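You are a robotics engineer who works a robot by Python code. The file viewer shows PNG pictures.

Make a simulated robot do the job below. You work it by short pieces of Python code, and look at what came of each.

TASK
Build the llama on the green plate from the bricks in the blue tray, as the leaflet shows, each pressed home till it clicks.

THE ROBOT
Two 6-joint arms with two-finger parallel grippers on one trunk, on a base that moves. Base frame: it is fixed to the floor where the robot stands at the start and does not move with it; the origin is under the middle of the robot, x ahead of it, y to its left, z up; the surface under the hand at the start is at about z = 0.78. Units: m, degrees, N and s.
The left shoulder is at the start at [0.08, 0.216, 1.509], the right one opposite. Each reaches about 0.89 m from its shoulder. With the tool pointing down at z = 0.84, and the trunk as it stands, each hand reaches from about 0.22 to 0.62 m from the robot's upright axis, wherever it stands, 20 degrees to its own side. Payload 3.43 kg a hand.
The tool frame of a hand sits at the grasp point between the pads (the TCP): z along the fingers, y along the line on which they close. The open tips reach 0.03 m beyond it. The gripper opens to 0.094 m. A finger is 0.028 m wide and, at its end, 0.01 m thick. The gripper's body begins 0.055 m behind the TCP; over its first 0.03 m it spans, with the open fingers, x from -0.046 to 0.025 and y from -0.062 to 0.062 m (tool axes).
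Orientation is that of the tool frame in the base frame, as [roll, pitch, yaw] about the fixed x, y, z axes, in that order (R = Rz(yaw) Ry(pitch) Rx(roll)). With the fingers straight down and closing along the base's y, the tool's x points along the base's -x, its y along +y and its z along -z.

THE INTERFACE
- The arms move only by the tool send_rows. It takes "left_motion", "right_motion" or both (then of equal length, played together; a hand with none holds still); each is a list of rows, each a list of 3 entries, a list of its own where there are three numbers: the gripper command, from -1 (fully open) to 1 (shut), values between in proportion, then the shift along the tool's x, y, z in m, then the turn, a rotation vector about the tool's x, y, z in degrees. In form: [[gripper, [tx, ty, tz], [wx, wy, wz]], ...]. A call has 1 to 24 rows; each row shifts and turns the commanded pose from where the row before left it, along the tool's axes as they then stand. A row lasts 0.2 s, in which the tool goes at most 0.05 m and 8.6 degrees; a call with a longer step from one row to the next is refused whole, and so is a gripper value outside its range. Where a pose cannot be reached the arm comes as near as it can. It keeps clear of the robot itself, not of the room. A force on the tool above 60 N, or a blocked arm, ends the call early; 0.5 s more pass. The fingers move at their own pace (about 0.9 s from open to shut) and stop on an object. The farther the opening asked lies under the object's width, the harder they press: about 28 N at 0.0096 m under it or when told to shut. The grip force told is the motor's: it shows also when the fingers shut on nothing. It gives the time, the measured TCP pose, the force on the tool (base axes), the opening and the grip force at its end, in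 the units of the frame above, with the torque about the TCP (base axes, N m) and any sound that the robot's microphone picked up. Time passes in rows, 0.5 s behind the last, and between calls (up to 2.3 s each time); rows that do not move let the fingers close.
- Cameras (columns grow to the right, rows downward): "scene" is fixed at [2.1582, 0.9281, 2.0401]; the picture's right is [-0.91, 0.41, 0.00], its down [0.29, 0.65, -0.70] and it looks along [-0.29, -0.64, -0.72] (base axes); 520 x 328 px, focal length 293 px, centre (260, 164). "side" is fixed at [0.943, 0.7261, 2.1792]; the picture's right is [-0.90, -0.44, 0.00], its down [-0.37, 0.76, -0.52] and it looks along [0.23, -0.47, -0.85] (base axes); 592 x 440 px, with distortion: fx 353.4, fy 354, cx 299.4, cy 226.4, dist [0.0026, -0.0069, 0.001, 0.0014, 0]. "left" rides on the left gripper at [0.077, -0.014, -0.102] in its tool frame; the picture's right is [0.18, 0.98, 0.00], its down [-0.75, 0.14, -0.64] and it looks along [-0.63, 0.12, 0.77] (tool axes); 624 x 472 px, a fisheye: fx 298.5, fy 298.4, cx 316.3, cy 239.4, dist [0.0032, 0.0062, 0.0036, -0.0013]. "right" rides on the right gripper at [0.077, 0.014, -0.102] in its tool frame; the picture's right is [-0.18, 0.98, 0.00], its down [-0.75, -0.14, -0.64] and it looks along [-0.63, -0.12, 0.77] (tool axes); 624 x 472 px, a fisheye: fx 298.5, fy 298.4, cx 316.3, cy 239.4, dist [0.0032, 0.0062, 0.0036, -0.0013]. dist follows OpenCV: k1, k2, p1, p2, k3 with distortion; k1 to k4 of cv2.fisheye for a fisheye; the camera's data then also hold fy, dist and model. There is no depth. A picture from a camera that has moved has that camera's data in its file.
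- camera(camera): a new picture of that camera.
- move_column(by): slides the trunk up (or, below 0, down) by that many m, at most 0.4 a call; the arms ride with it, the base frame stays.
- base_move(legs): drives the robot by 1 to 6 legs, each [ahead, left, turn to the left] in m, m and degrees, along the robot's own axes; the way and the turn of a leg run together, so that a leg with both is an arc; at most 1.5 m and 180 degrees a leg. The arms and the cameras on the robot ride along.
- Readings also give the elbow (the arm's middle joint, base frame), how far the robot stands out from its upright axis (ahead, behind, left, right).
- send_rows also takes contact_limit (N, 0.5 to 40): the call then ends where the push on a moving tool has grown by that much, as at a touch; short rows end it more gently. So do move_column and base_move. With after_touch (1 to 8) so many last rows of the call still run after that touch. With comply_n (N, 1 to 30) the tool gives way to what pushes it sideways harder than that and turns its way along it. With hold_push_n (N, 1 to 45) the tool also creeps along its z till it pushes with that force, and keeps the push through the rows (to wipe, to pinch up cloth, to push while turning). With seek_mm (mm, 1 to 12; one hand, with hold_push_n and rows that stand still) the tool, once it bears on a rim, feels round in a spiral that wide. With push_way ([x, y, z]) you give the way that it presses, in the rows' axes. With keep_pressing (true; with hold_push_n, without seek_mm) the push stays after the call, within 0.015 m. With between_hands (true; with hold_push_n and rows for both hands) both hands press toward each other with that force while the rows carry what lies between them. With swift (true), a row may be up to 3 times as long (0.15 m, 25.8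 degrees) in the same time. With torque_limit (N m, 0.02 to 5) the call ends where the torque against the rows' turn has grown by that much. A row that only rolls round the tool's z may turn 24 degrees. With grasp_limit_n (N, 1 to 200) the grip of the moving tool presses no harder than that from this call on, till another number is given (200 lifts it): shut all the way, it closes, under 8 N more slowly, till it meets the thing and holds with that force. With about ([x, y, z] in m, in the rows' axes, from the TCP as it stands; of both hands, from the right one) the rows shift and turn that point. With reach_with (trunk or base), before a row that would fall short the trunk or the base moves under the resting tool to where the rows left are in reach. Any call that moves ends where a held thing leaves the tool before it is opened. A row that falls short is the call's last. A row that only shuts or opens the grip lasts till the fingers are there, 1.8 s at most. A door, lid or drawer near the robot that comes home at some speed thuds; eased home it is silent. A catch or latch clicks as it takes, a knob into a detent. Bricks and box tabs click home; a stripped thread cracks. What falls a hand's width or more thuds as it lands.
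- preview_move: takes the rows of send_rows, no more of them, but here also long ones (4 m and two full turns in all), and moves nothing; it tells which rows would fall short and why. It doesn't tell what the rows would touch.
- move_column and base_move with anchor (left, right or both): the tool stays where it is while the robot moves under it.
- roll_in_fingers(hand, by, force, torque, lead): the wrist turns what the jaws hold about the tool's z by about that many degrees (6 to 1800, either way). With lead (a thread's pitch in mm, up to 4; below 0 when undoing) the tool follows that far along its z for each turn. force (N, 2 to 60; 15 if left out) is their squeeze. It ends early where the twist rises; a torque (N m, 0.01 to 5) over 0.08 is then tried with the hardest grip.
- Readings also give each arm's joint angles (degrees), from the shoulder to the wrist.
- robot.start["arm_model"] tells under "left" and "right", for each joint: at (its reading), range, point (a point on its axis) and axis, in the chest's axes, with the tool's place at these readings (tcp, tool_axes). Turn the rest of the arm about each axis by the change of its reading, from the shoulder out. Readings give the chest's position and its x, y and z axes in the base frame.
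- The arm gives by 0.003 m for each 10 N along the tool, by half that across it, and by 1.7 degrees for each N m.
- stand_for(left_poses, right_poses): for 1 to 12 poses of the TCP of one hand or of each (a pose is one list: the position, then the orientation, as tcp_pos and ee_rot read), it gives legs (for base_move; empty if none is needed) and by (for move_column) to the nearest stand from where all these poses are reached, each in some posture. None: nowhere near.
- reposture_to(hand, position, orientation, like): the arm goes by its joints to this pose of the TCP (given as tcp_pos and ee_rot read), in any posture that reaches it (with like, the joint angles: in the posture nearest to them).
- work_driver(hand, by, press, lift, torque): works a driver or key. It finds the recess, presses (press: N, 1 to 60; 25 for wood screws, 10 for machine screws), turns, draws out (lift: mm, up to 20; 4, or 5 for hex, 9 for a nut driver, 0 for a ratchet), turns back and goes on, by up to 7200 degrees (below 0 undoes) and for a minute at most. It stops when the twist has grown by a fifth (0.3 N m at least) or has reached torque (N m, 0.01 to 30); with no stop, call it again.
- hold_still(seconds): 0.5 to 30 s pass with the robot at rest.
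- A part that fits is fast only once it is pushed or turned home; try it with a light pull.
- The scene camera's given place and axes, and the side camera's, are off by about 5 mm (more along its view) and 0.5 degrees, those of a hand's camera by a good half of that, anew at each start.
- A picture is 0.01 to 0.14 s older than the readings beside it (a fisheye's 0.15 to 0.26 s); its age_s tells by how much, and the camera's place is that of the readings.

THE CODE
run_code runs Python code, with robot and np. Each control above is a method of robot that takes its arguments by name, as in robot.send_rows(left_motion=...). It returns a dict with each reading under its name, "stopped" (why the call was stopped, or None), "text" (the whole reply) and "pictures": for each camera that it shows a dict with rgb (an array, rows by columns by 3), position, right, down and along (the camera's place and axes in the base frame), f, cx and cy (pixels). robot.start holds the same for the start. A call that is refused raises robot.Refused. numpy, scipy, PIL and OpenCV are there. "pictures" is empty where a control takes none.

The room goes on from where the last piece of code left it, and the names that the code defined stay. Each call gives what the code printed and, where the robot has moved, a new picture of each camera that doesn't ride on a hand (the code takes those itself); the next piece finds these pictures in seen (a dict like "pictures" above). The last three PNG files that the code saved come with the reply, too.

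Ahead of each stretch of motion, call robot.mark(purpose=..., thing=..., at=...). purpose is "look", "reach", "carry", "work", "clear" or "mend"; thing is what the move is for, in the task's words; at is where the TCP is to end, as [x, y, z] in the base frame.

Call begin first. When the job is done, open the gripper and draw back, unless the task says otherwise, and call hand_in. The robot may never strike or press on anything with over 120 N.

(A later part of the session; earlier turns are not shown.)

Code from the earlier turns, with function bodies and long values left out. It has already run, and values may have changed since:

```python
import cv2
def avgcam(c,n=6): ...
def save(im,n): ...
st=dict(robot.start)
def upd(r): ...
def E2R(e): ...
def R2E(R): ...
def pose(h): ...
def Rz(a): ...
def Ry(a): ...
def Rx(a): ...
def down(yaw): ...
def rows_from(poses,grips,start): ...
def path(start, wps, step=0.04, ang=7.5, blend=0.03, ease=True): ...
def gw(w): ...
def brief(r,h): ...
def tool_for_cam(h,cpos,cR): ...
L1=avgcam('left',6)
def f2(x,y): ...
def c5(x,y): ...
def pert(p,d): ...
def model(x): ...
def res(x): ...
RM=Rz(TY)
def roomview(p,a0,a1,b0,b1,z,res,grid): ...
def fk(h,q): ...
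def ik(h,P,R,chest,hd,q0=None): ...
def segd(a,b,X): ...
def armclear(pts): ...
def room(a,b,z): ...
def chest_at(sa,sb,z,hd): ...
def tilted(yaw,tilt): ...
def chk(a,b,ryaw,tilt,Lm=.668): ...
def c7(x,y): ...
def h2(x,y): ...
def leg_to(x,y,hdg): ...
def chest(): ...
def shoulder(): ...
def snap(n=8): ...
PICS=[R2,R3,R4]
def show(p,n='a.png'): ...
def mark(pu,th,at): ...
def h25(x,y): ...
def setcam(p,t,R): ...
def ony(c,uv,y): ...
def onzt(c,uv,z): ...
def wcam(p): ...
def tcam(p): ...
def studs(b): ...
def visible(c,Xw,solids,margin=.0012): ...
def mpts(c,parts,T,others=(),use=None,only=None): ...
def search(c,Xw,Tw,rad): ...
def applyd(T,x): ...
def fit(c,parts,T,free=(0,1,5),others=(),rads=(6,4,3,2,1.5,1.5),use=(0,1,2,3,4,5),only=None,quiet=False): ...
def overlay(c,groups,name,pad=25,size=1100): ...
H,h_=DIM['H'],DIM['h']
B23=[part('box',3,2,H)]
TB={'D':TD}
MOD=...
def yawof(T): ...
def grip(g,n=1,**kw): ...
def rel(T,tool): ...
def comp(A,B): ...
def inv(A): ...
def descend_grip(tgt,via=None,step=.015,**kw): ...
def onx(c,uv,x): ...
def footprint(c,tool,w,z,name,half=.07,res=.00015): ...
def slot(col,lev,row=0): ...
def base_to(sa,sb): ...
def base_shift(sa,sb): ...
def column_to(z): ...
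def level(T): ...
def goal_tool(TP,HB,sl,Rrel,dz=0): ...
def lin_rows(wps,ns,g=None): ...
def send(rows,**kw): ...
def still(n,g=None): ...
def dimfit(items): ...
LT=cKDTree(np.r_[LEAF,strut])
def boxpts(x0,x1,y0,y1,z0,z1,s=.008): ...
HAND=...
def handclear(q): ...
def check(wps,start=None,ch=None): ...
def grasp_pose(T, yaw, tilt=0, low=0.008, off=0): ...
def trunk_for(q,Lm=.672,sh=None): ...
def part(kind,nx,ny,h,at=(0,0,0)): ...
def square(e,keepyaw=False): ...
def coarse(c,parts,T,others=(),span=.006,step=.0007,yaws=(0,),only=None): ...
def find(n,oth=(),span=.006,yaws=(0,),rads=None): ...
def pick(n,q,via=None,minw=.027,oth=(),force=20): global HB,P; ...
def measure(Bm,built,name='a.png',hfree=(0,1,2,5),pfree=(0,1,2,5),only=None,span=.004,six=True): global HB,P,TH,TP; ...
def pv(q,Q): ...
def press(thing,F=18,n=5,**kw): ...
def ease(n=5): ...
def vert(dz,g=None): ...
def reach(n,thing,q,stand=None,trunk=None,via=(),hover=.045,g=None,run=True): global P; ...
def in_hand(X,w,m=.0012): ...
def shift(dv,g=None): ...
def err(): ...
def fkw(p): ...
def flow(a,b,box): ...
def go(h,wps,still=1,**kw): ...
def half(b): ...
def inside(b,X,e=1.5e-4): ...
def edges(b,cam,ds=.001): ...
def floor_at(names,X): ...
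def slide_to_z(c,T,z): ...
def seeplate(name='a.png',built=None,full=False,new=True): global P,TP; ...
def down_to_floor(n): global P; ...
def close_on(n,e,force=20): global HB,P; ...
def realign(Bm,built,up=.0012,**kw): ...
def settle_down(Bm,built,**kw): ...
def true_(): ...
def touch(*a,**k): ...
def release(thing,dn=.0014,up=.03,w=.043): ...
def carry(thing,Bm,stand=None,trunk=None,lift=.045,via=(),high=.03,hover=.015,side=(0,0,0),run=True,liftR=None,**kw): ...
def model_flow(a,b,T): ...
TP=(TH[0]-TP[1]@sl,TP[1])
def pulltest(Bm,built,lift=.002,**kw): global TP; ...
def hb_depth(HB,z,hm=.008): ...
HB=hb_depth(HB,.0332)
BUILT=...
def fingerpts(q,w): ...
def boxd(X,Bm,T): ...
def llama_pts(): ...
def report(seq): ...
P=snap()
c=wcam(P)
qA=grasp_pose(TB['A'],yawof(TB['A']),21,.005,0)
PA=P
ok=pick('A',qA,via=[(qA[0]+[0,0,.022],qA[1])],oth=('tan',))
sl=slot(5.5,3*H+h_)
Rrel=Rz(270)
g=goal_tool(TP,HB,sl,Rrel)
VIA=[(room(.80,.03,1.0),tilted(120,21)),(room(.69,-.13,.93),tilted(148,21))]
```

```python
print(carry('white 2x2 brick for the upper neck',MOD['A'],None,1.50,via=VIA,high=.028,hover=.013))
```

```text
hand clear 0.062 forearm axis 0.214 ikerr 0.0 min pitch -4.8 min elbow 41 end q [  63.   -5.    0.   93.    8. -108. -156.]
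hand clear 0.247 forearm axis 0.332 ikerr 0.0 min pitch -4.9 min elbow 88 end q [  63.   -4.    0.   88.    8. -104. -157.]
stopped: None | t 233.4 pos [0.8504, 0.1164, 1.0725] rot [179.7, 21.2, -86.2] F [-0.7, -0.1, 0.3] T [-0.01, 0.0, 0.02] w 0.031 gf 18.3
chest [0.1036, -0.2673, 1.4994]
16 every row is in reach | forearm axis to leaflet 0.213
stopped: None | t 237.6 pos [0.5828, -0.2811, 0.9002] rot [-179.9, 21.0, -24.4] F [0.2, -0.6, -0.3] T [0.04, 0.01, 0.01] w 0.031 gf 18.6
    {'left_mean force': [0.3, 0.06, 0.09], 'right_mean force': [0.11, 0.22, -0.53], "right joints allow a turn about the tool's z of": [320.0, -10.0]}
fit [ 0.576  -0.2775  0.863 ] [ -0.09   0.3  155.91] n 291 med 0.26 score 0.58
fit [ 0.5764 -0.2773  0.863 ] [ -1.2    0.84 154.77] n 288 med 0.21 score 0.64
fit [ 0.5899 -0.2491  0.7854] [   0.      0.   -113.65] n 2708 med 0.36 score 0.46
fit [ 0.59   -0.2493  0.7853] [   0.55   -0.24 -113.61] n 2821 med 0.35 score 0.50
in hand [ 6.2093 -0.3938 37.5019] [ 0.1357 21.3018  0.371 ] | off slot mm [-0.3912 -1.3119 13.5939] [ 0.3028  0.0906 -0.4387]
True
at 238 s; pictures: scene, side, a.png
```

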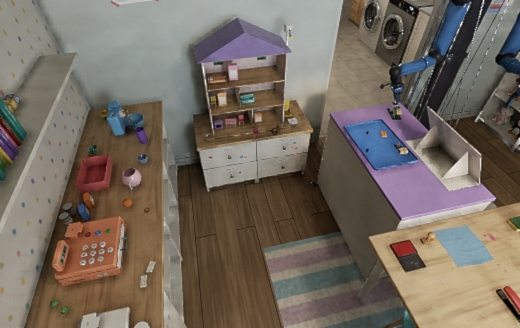

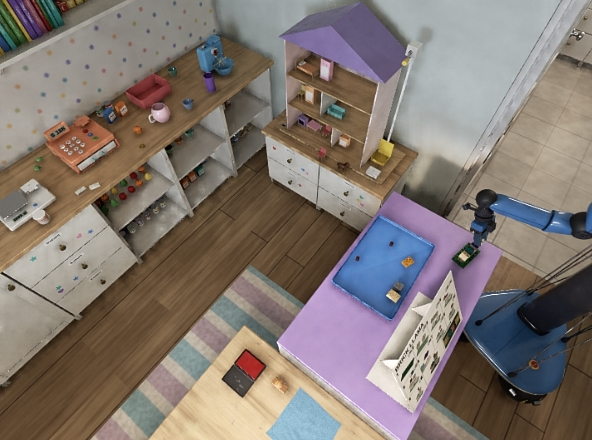

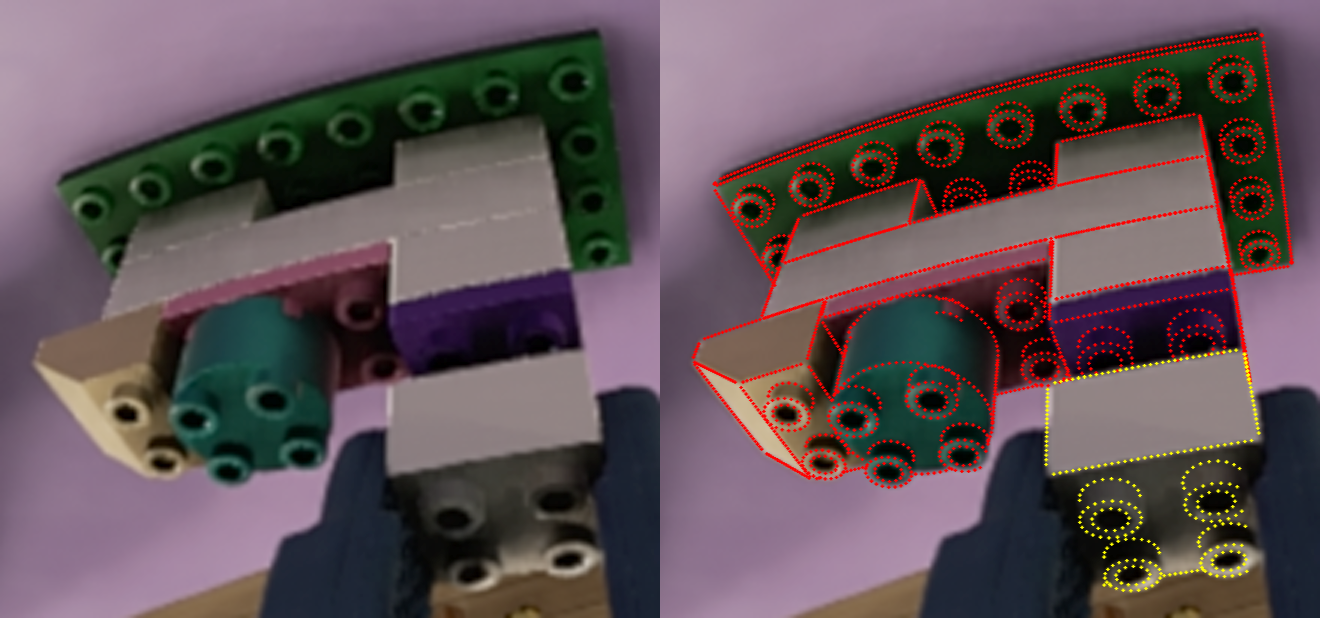

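```python
print(touch(MOD['A'],BUILT))
```

```text
stopped: stopped in row 6 (right hand): the force on the tool changed by as much as was asked; the commanded pose now lies on the row's line, as far along as the tool got | t 239.4 pos [0.5851, -0.2811, 0.8896] rot [179.7, 21.5, -24.1] F [0.1, 0.4, 0.9] T [0.03, 0.03, 0.02] w 0.031 gf 18.7
    {"right joints allow a turn about the tool's z of": [320.0, -10.0], 'stopped in row 6 (right hand)': "the force on the tool changed by as much as was asked; the commanded pose now lies on the row's line, as far along as the tool got"}
fit [ 0.5778 -0.2776  0.8523] [  0.28  -0.2  156.52] n 292 med 0.27 score 0.58
fit [ 0.5904 -0.2483  0.7845] [   0.      0.   -113.55] n 2473 med 0.38 score 0.45
in hand [ 6.1086 -0.436  37.6886] [ 0.1997 21.3021  0.5456] | off slot mm [-0.0789  0.0933  3.816 ] [-0.1997 -0.2788  0.0666]
True
at 239 s; pictures: scene, side, a.png
```

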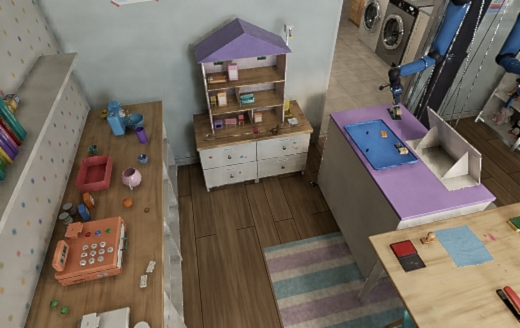

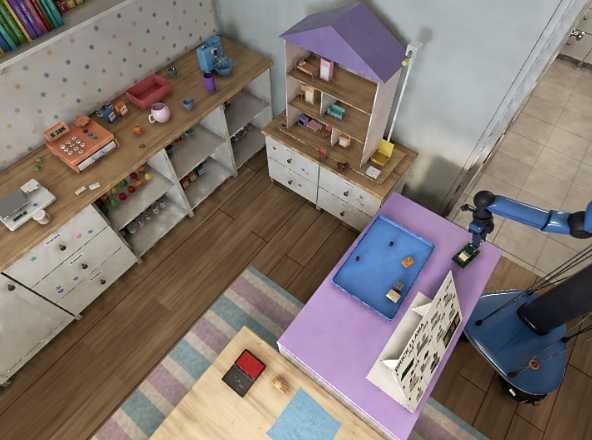

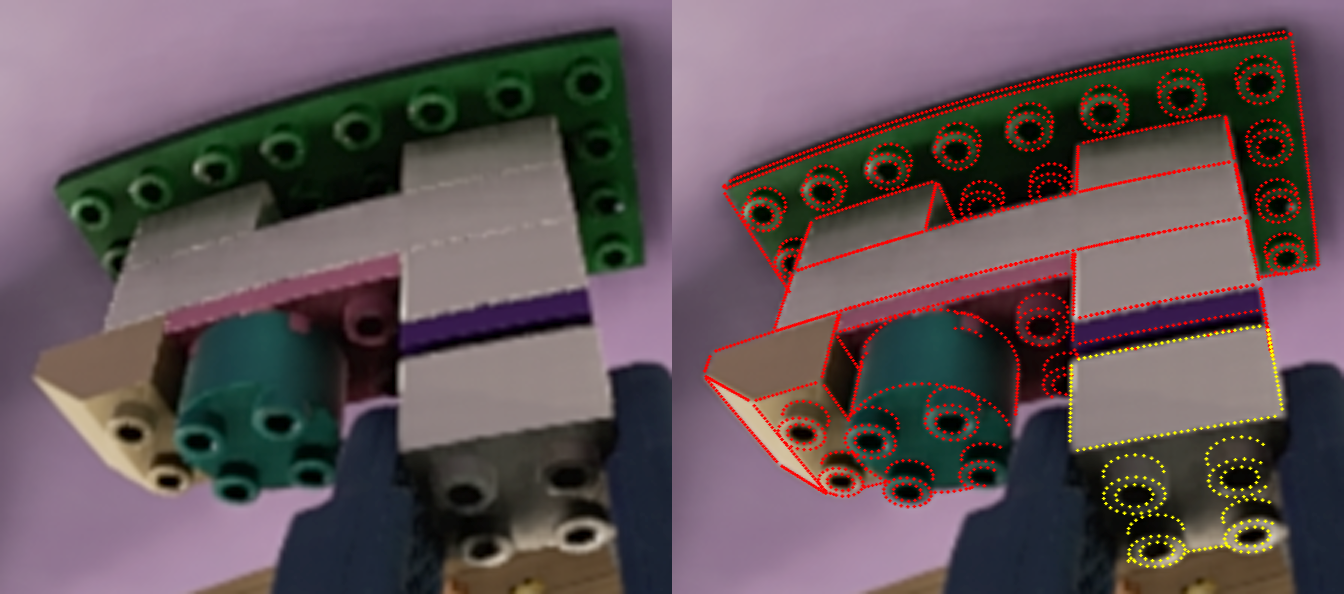

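```python
def press(thing,F=18,n=5,k=.75,**kw):
    mark('work',thing,goal_tool(TP,HB,sl,Rrel)[0])
    v=pose('right')[1].T@np.array([0,0,-1.])
    if v[2]<.999:
        v=v*[k,k,1];kw['push_way']=[float(x) for x in v/np.linalg.norm(v)]
    return send(still(n),hold_push_n=F,grasp_limit_n=200,**kw)
def ease(n=5,k=.75):
    v=pose('right')[1].T@np.array([0,0,-1.]);kw={}
    if v[2]<.999:
        v=v*[k,k,1];kw['push_way']=[float(x) for x in v/np.linalg.norm(v)]
    return send(still(n),hold_push_n=1,**kw)
r=press('white 2x2 brick for the upper neck',21,6);print(r.get('heard'));measure(MOD['A'],BUILT,span=.002)
```

```text
stopped: None | t 240.8 pos [0.584, -0.2806, 0.8858] rot [179.9, 21.3, -23.9] F [-0.4, -0.9, 21.8] T [-0.06, 0.03, 0.05] w 0.0307 gf 27.6
    {'left_mean force': [0.12, 0.35, -0.12], 'right_mean force': [-0.49, -0.79, 14.62], "right joints allow a turn about the tool's z of": [330.0, -10.0], 'heard': 'click'}
click
fit [ 0.5769 -0.2771  0.8486] [  0.09   0.   156.45] n 289 med 0.28 score 0.58
fit [ 0.5774 -0.2769  0.8487] [ -1.15   0.53 155.24] n 282 med 0.22 score 0.65
fit [ 0.5901 -0.2481  0.7848] [   0.      0.   -113.57] n 2437 med 0.37 score 0.46
fit [ 0.5901 -0.2481  0.7845] [   0.54   -0.04 -113.58] n 2441 med 0.35 score 0.48
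in hand [ 6.1897 -0.4032 37.5213] [ 0.1254 21.3024  0.3412] | off slot mm [-0.1686 -0.4156 -0.2484] [ 0.0022 -0.0947  0.0211]
at 241 s; pictures: scene, side, a.png
```

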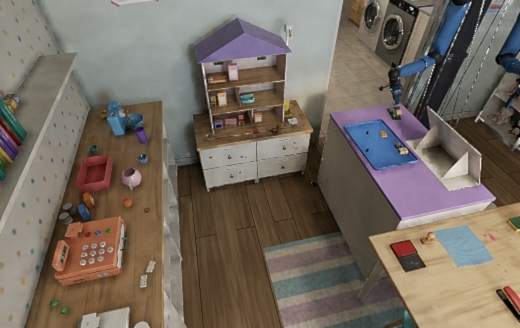

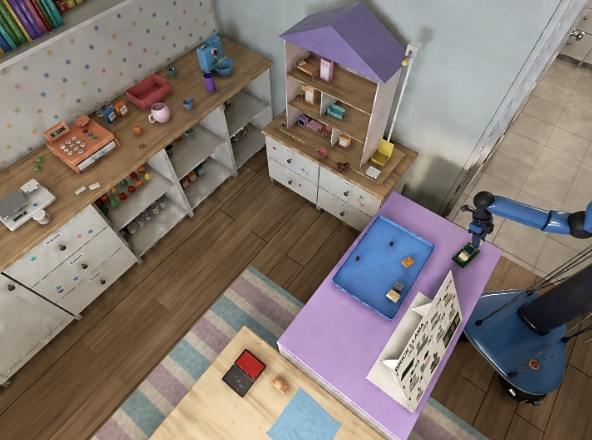

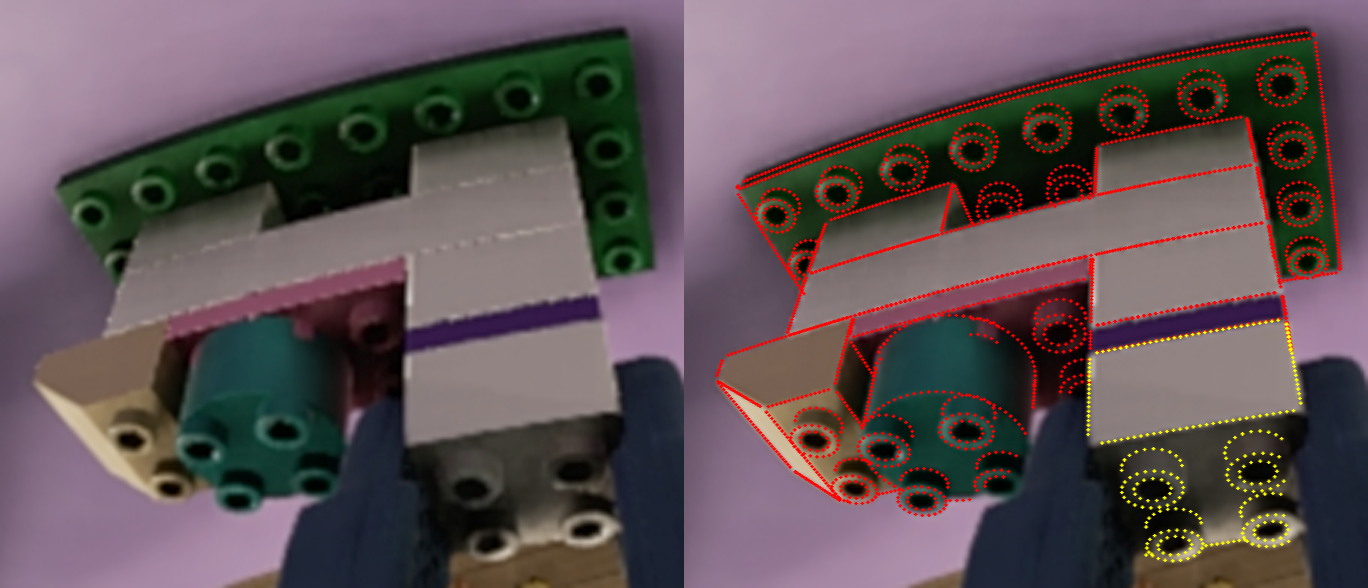

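```python
if pulltest(MOD['A'],BUILT,lift=.003):
    release('white 2x2 brick for the upper neck',dn=.0025,up=.03,w=.041);BUILT+=[part('box',2,2,H,sl)];seeplate('b.png')
```

```text
stopped: None | t 241.8 pos [0.5837, -0.2803, 0.8859] rot [179.8, 21.4, -23.9] F [-0.9, -0.1, 1.2] T [0.05, 0.0, 0.0] w 0.0307 gf 27.4
    {'left_mean force': [0.08, 0.29, -0.15], 'right_mean force': [-0.36, -0.19, 4.99], "right joints allow a turn about the tool's z of": [330.0, -10.0]}
stopped: None | t 242.5 pos [0.5838, -0.2801, 0.8887] rot [179.7, 21.4, -24.0] F [0.2, -0.4, -0.8] T [-0.03, -0.01, -0.01] w 0.0307 gf 27.5
    {'left_mean force': [0.19, -0.35, 0.37], 'right_mean force': [0.0, -0.28, -1.28], "right joints allow a turn about the tool's z of": [320.0, -10.0]}
fit [ 0.5766 -0.2766  0.8514] [  0.28  -0.1  156.43] n 289 med 0.30 score 0.58
fit [ 0.5896 -0.2477  0.7875] [   0.      0.   -113.74] n 2426 med 0.35 score 0.45
in hand [ 6.1377 -0.4506 37.6229] [ 0.127  21.3024  0.3456] | off slot mm [-0.2946 -0.2243 -0.0404] [-0.0991 -0.2802  0.1686]
pull: brick moved 0.21 mm on the model, hand rose 2.8 mm, Fz -1.3 flow [-0.0751 -0.4077]
at 243 s; pictures: scene, side, a.png
```

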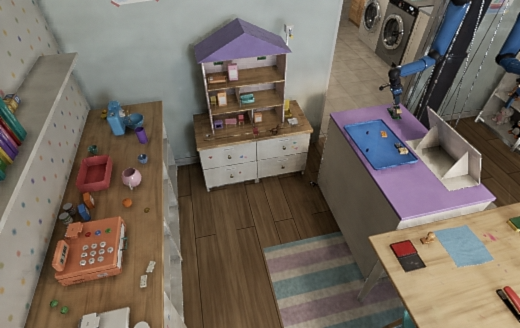

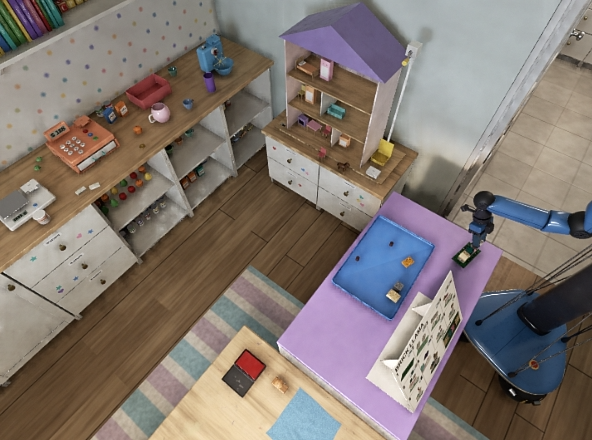

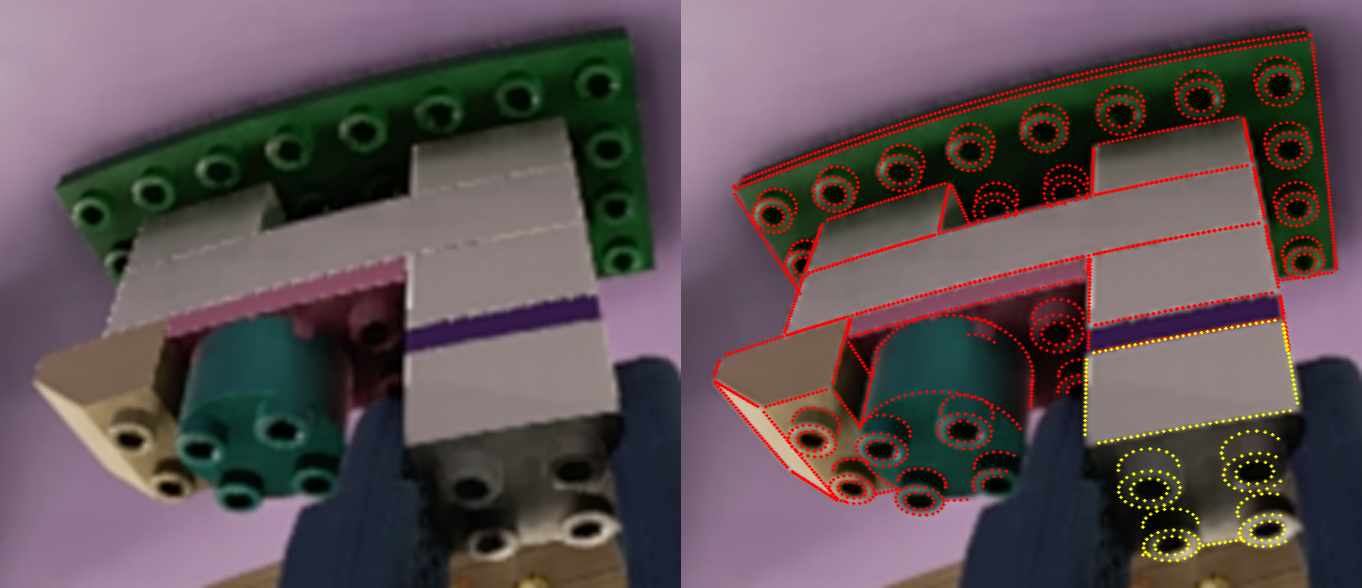

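```python
release('white 2x2 brick for the upper neck',dn=.003,up=.03,w=.041);BUILT+=[part('box',2,2,H,sl)];seeplate('b.png')
c=wcam(PA)
im=[roomview(c,.735,.825,.19,.28,z,.00015,.01) for z in(.7820,.795)];save((255*(np.hstack(im)/255.)**.6).astype(np.uint8),'a.png')
c=wcam(PICS[-4]);print(pose('right')[0],PICS[-4]['tool'][0],[ (i,p['tool'][0].round(3)) for i,p in enumerate(PICS)][-10:])
```

```text
stopped: None | t 244.4 pos [0.5855, -0.2815, 0.9162] rot [179.8, 21.4, -24.0] F [-0.1, 0.1, -0.7] T [0.03, -0.01, 0.0] w 0.0411 gf 0.0
    {"right joints allow a turn about the tool's z of": [320.0, -10.0]}
fit [ 0.5913 -0.2486  0.7851] [   0.      0.   -113.64] n 2879 med 0.36 score 0.48
[ 0.5855 -0.2815  0.9162] [ 0.5851 -0.2811  0.8896] [(88, array([ 0.578, -0.278,  0.904])), (89, array([ 0.774, -0.162,  0.925])), (90, array([0.851, 0.118, 0.86 ])), (91, array([0.849, 0.117, 0.819])), (92, array([0.85 , 0.118, 0.82 ])), (93, array([ 0.583, -0.281,  0.9  ])), (94, array([ 0.585, -0.281,  0.89 ])), (95, array([ 0.584, -0.281,  0.886])), (96, array([ 0.584, -0.28 ,  0.889])), (97, array([ 0.586, -0.282,  0.916]))]
at 244 s; pictures: scene, side, b.png, a.png
```

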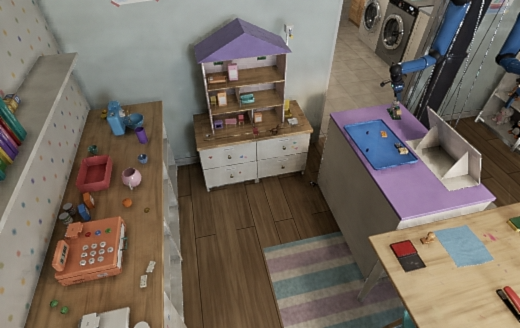

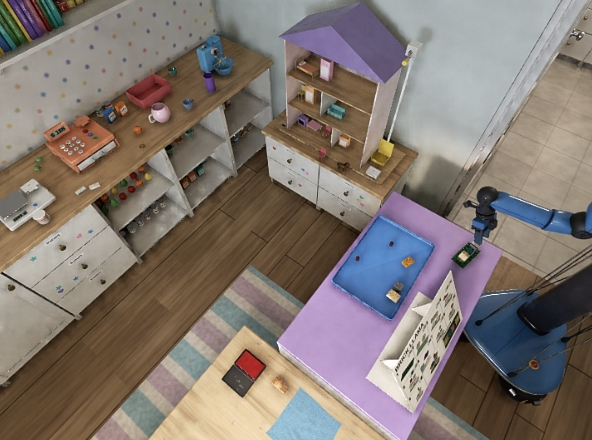

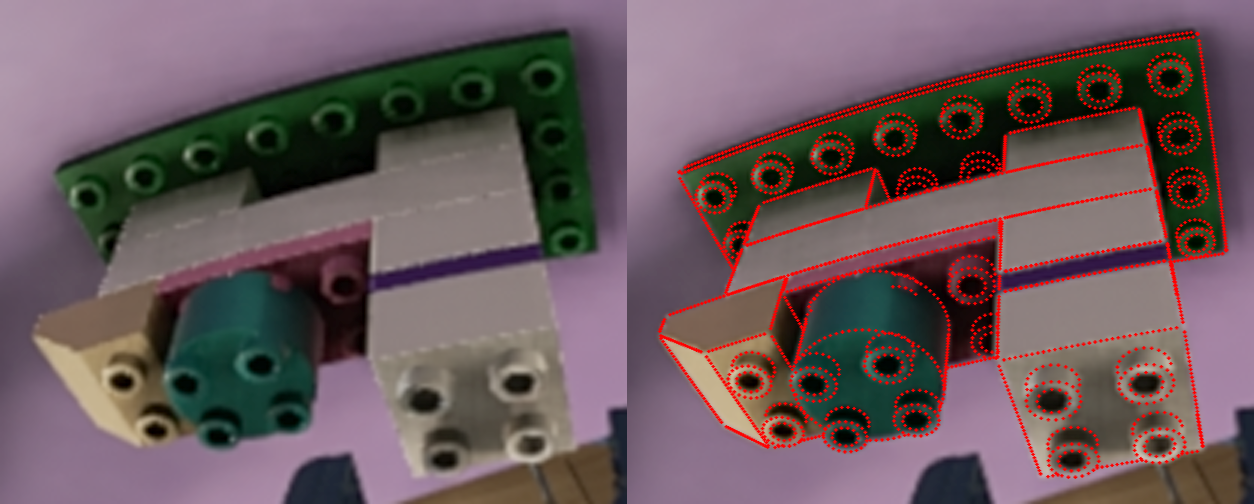

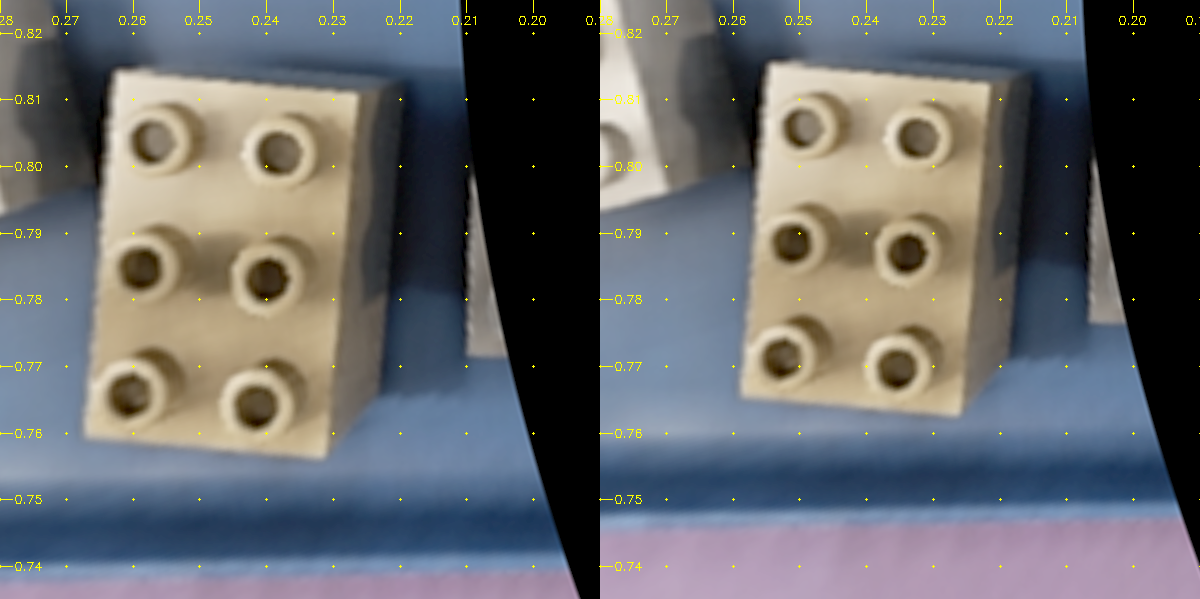

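```python
import os,glob
print([(f,os.path.getsize(f)) for f in glob.glob('*.png')],os.getcwd())
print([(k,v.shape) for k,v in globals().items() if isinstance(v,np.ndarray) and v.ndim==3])
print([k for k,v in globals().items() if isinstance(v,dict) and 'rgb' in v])
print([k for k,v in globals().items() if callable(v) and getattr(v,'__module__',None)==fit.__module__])
```

```text
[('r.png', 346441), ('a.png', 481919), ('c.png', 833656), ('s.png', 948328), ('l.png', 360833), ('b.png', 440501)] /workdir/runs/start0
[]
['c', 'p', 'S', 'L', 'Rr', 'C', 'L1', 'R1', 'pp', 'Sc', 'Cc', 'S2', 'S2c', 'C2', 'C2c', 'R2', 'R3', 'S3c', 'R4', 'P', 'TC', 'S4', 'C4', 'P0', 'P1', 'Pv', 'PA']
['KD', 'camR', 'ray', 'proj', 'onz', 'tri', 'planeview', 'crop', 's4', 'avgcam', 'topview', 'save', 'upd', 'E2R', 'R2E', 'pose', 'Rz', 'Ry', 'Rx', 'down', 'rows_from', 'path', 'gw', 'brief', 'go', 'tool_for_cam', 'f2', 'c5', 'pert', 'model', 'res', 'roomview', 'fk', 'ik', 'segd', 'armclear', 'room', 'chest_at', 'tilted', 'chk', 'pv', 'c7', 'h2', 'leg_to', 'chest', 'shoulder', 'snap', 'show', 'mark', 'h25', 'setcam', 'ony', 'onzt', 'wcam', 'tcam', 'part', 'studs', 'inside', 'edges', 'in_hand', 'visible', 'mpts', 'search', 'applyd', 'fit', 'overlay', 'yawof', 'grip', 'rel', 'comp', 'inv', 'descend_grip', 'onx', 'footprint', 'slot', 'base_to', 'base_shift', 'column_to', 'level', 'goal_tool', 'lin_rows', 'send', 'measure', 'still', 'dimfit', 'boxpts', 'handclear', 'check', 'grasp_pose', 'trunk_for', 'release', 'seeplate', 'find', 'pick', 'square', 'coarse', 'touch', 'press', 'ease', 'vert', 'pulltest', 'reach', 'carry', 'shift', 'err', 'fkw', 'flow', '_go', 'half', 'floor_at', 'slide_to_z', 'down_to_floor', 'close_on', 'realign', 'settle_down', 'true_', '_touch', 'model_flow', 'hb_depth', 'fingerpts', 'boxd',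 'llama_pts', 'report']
at 244 s; pictures: none, as the robot has not moved
```

```python
ims=[globals()[k]['rgb'] for k in('L1','R1','R2','R3','R4')]+[PICS[i]['rgb'] for i in range(4)]
ims=[cv2.resize(i.astype(np.uint8),(416,315)) for i in ims]
save(np.vstack([np.hstack(ims[i:i+3]) for i in(0,3,6)]),'a.png')
```

```text
at 244 s; pictures: a.png
```

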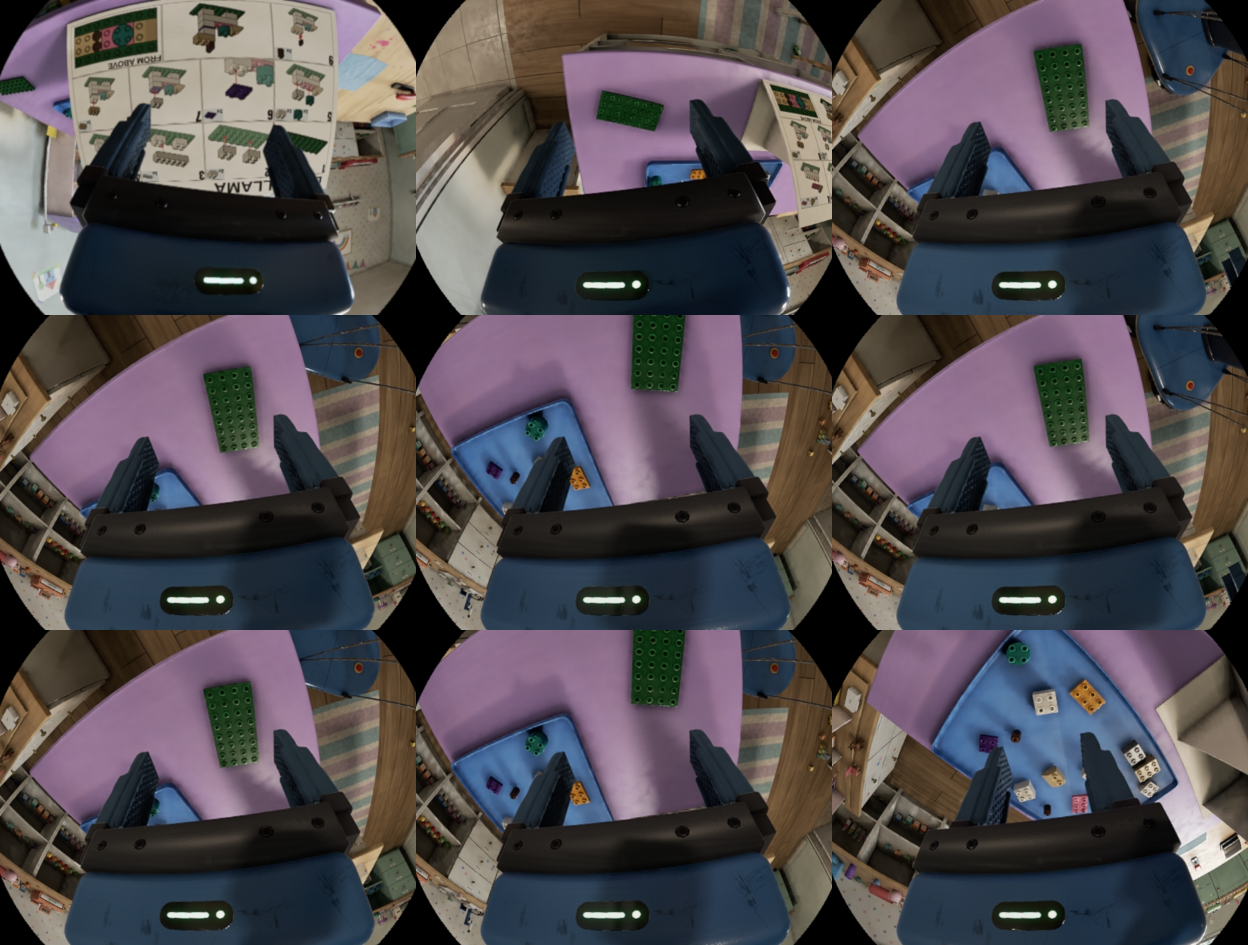

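```python
im=L1['rgb'][0:200,100:500][::-1,::-1].astype(np.uint8);im=cv2.resize(im,None,fx=4,fy=4,interpolation=cv2.INTER_CUBIC);save((255*(im/255.)**.7).astype(np.uint8),'a.png')
cc,hh=chest()
qT=grasp_pose(TB['tan'],73.95,21.5,.007,0);print(trunk_for(qT));tz=1.38
hov=(qT[0]+[0,0,.035+cc[2]-tz],qT[1])
VIA=[(room(.69,-.10,.945),tilted(135,21)),(room(.79,.08,.965),tilted(95,21))]
report([(q,cc) for q in path(pose('right'),VIA+[hov])])
report([((hov[0]-[0,0,d],hov[1]),cc-[0,0,d]) for d in np.linspace(0,cc[2]-tz,10)])
report([((qT[0]+[0,0,d],qT[1]),np.r_[cc[:2],tz]) for d in np.linspace(0,.035,5)])
X=HAND@qT[1].T+qT[0];d,i=LT.query(X);k=d.argmin();print(HAND[k],RM.T@X[k],RM.T@LT.data[i[k]])
```

```text
(np.float64(0.5592167658000289), np.float64(1.3850927015731551))
hand 0.036 forearm-leaflet 0.141 arm-llama 0.237 elbow z 1.135 ikerr 0.0 [  28.   -3.    0.   48.   10. -111. -151.] [ 62.  37.   0.  96.  21. -69. -44.]
hand 0.017 forearm-leaflet 0.071 arm-llama 0.231 elbow z 1.111 ikerr 0.0 [ 28.  37.   0.  48.  15. -69. -44.] [ 28.  37.   0.  48.  15. -69. -44.]
hand 0.017 forearm-leaflet 0.071 arm-llama 0.230 elbow z 1.111 ikerr 0.0 [ 28.  37.   0.  36.  15. -69. -47.] [ 28.  40.   0.  48.  16. -61. -44.]
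[-0.046   0.064  -0.1037] [0.7268 0.2403 0.9351] [0.71  0.24  0.935]
at 244 s; pictures: a.png
```

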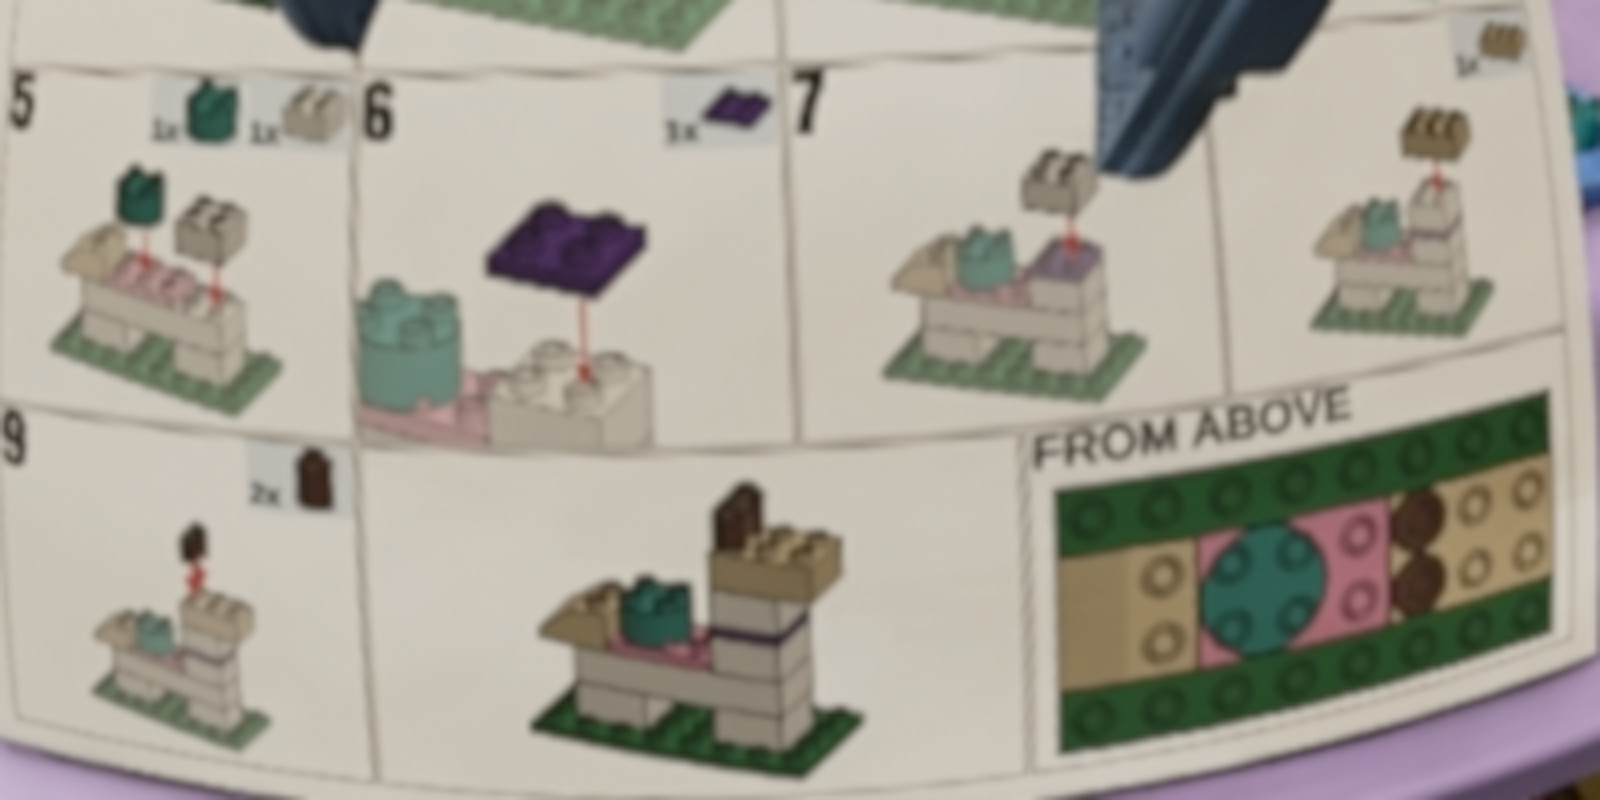

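```python
print(reach('tan','tan 2x3 brick for the head',qT,None,1.38,via=VIA,hover=.033,g=gw(.056)))
c=wcam(P);find('grey')
def qtan():
    q=grasp_pose(TB['tan'],yawof(TB['tan'])+90,21.5,.0075,0);return q[0]+TB['tan'][1][:,0]*.001,q[1]
qT=qtan();print(st['right_width'],(fingerpts(qT,st['right_width'])@RM)[:,0].min(),boxd(fingerpts(qT,st['right_width']),MOD['grey'],TB['grey']))
footprint(c,qT,st['right_width'],.790,'a.png');footprint(c,qT,st['right_width'],TB['tan'][0][2]+.0192,'c.png')
```

```text
hand clear 0.036 forearm axis 0.140 ikerr 0.0 min pitch -3.3 min elbow 48 end q [ 28.  37.   0.  48.  15. -69. -45.]
hand clear 0.017 forearm axis 0.072 ikerr 0.0 min pitch 38.2 min elbow 36 end q [ 28.  40.   0.  36.  16. -61. -47.]
14 every row is in reach | forearm axis to leaflet 0.140
stopped: None | t 247.4 pos [0.8185, 0.0749, 0.9721] rot [179.9, 21.3, -106.1] F [-0.3, 0.3, 0.6] T [-0.02, 0.05, -0.03] w 0.0558 gf 0.0
    {"right joints allow a turn about the tool's z of": [210.0, -120.0]}
stopped: None | t 249.3 pos [0.8166, 0.0753, 0.8542] rot [179.9, 21.3, -106.0] F [0.4, 0.6, 0.2] T [0.02, 0.02, 0.03] w 0.0558 gf 0.0
chest [0.103, -0.268, 1.3814]
tan fit [0.821  0.0814 0.7818] [  0.     0.   -16.29] n 511 med 0.15 score 0.79
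True
grey fit [0.8153 0.0333 0.7819] [ 0.    0.   77.13] n 433 med 0.19 score 0.64
0.0558 0.7502339398787443 0.01674333810590416
at 249 s; pictures: scene, side, b.png, a.png, c.png
```

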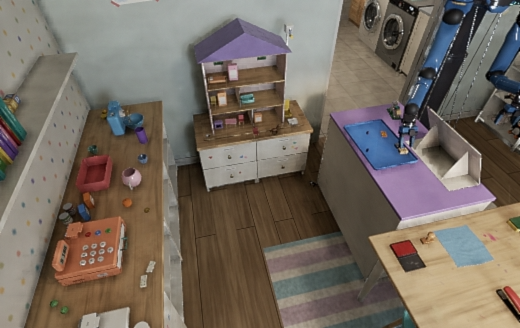

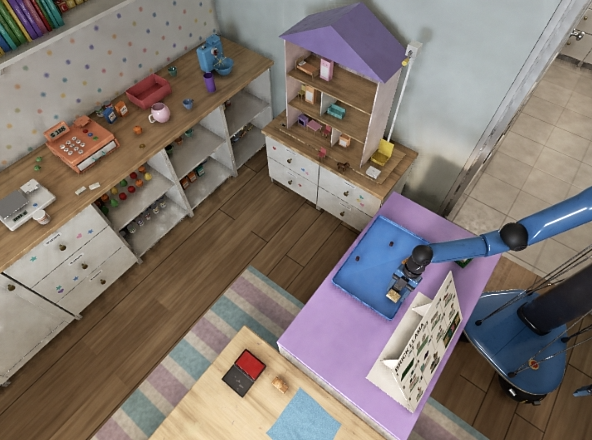

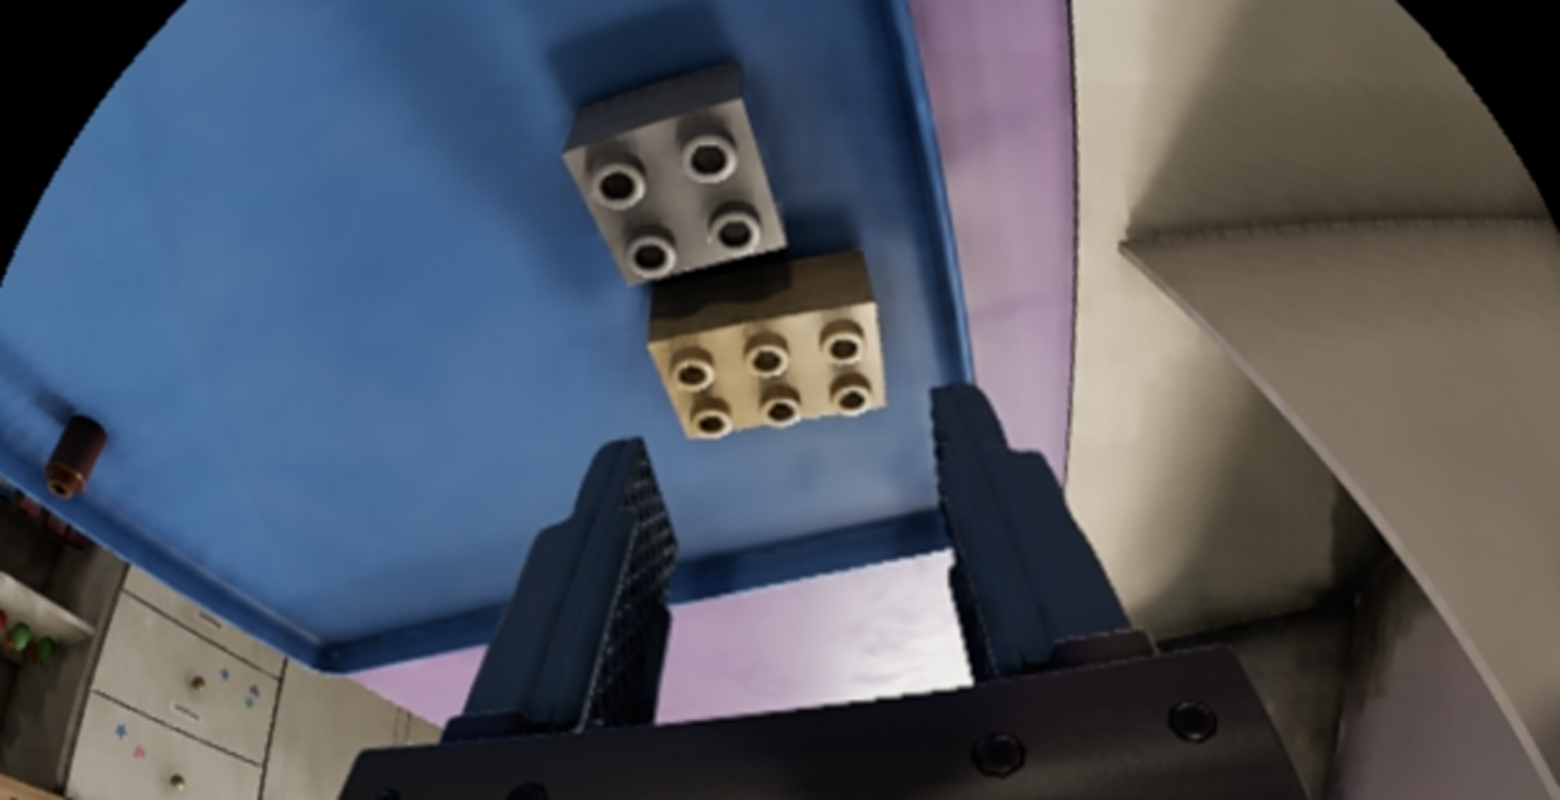

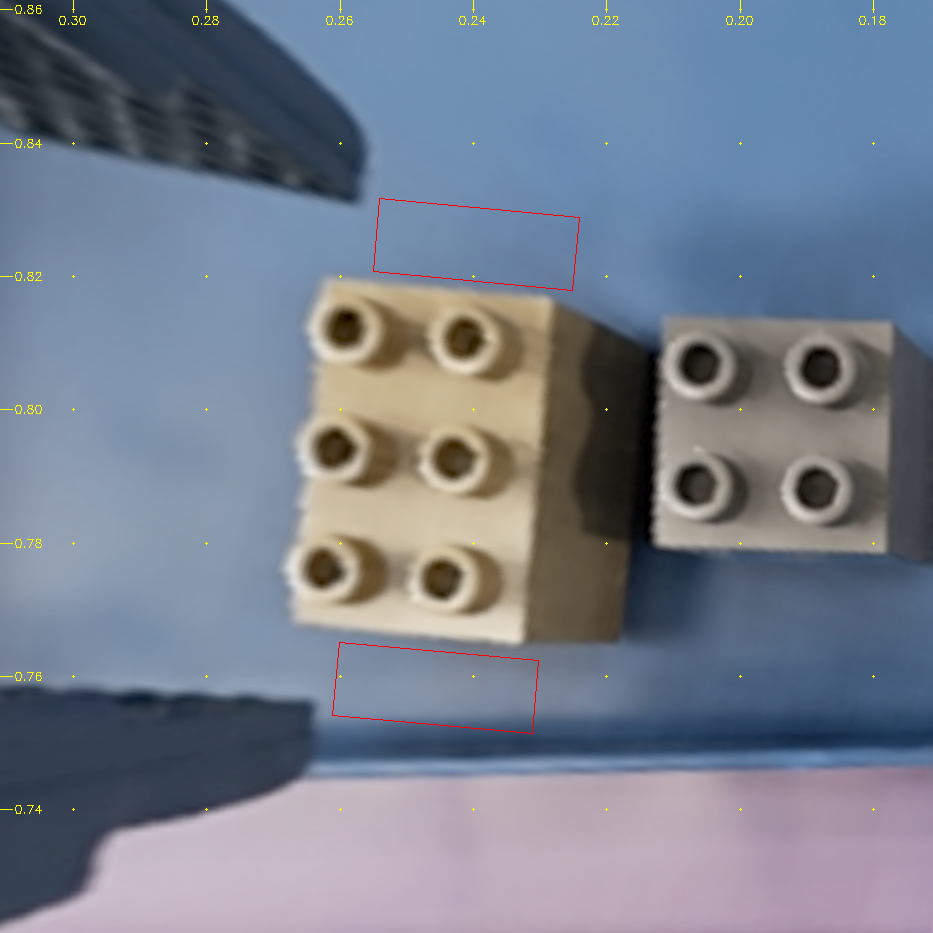

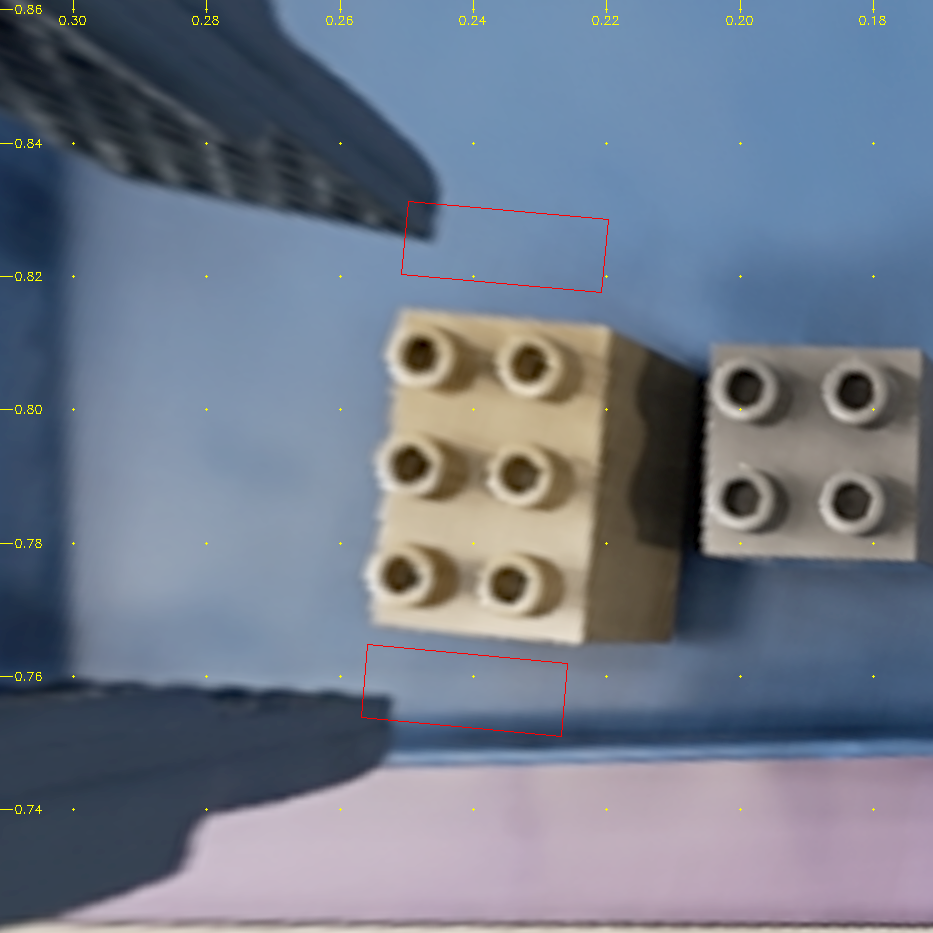

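```python
ok=pick('tan',qT,via=[(qT[0]+[0,0,.019],qT[1])],minw=.043,oth=('grey',));print(ok)
sl=slot(6,4*H+h_);Rrel=Rz(180)
g=goal_tool(TP,HB,sl,Rrel);print(g[0],R2E(g[1]))
VIA=[(room(.80,.07,.95),tilted(100,21.5)),(room(.69,-.12,.94),tilted(145,21.5))]
if ok: carry('tan 2x3 brick for the head',B23,None,1.505,via=VIA,high=.025,run=False)
```

```text
stopped: None | t 251.4 pos [0.8214, 0.0745, 0.8215] rot [179.9, 21.3, -106.0] F [0.4, -0.4, -0.6] T [0.02, -0.01, 0.0] w 0.0558 gf 0.1
    {'left_mean force': [-0.3, 0.02, -0.42], 'right_mean force': [0.32, 0.03, -0.23], "right joints allow a turn about the tool's z of": [220.0, -120.0]}
tan fit [0.8231 0.0819 0.7817] [  0.     0.   -16.22] n 485 med 0.17 score 0.72
between fingers [ 7.4535  0.3684 39.8359]
stopped: None | t 252.8 pos [0.8206, 0.0739, 0.821] rot [-179.9, 21.8, -106.0] F [0.4, -0.1, -0.2] T [0.02, 0.0, -0.01] w 0.0468 gf 16.9
    {'left_mean force': [-0.11, 0.18, 0.1], 'right_mean force': [-0.15, -0.15, -0.01], "right joints allow a turn about the tool's z of": [220.0, -120.0]}
fit [0.8231 0.0814 0.7817] [  0.5   -0.09 -15.78] n 401 med 0.21 score 0.69
in hand [ 7.2686 -0.2742 39.4603] [-21.2994   0.0966 -89.7584]
True
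[ 0.582  -0.2886  0.9066] [-179.9976   21.2996  -23.9005]
hand clear 0.034 forearm axis 0.131 ikerr 0.0 min pitch -5.6 min elbow 42 end q [  64.   -6.    0.   97.    8. -111. -158.]
hand clear 0.254 forearm axis 0.341 ikerr 0.0 min pitch -5.6 min elbow 92 end q [  64.   -5.    0.   92.    8. -107. -158.]
at 253 s; pictures: scene, side, a.png
```

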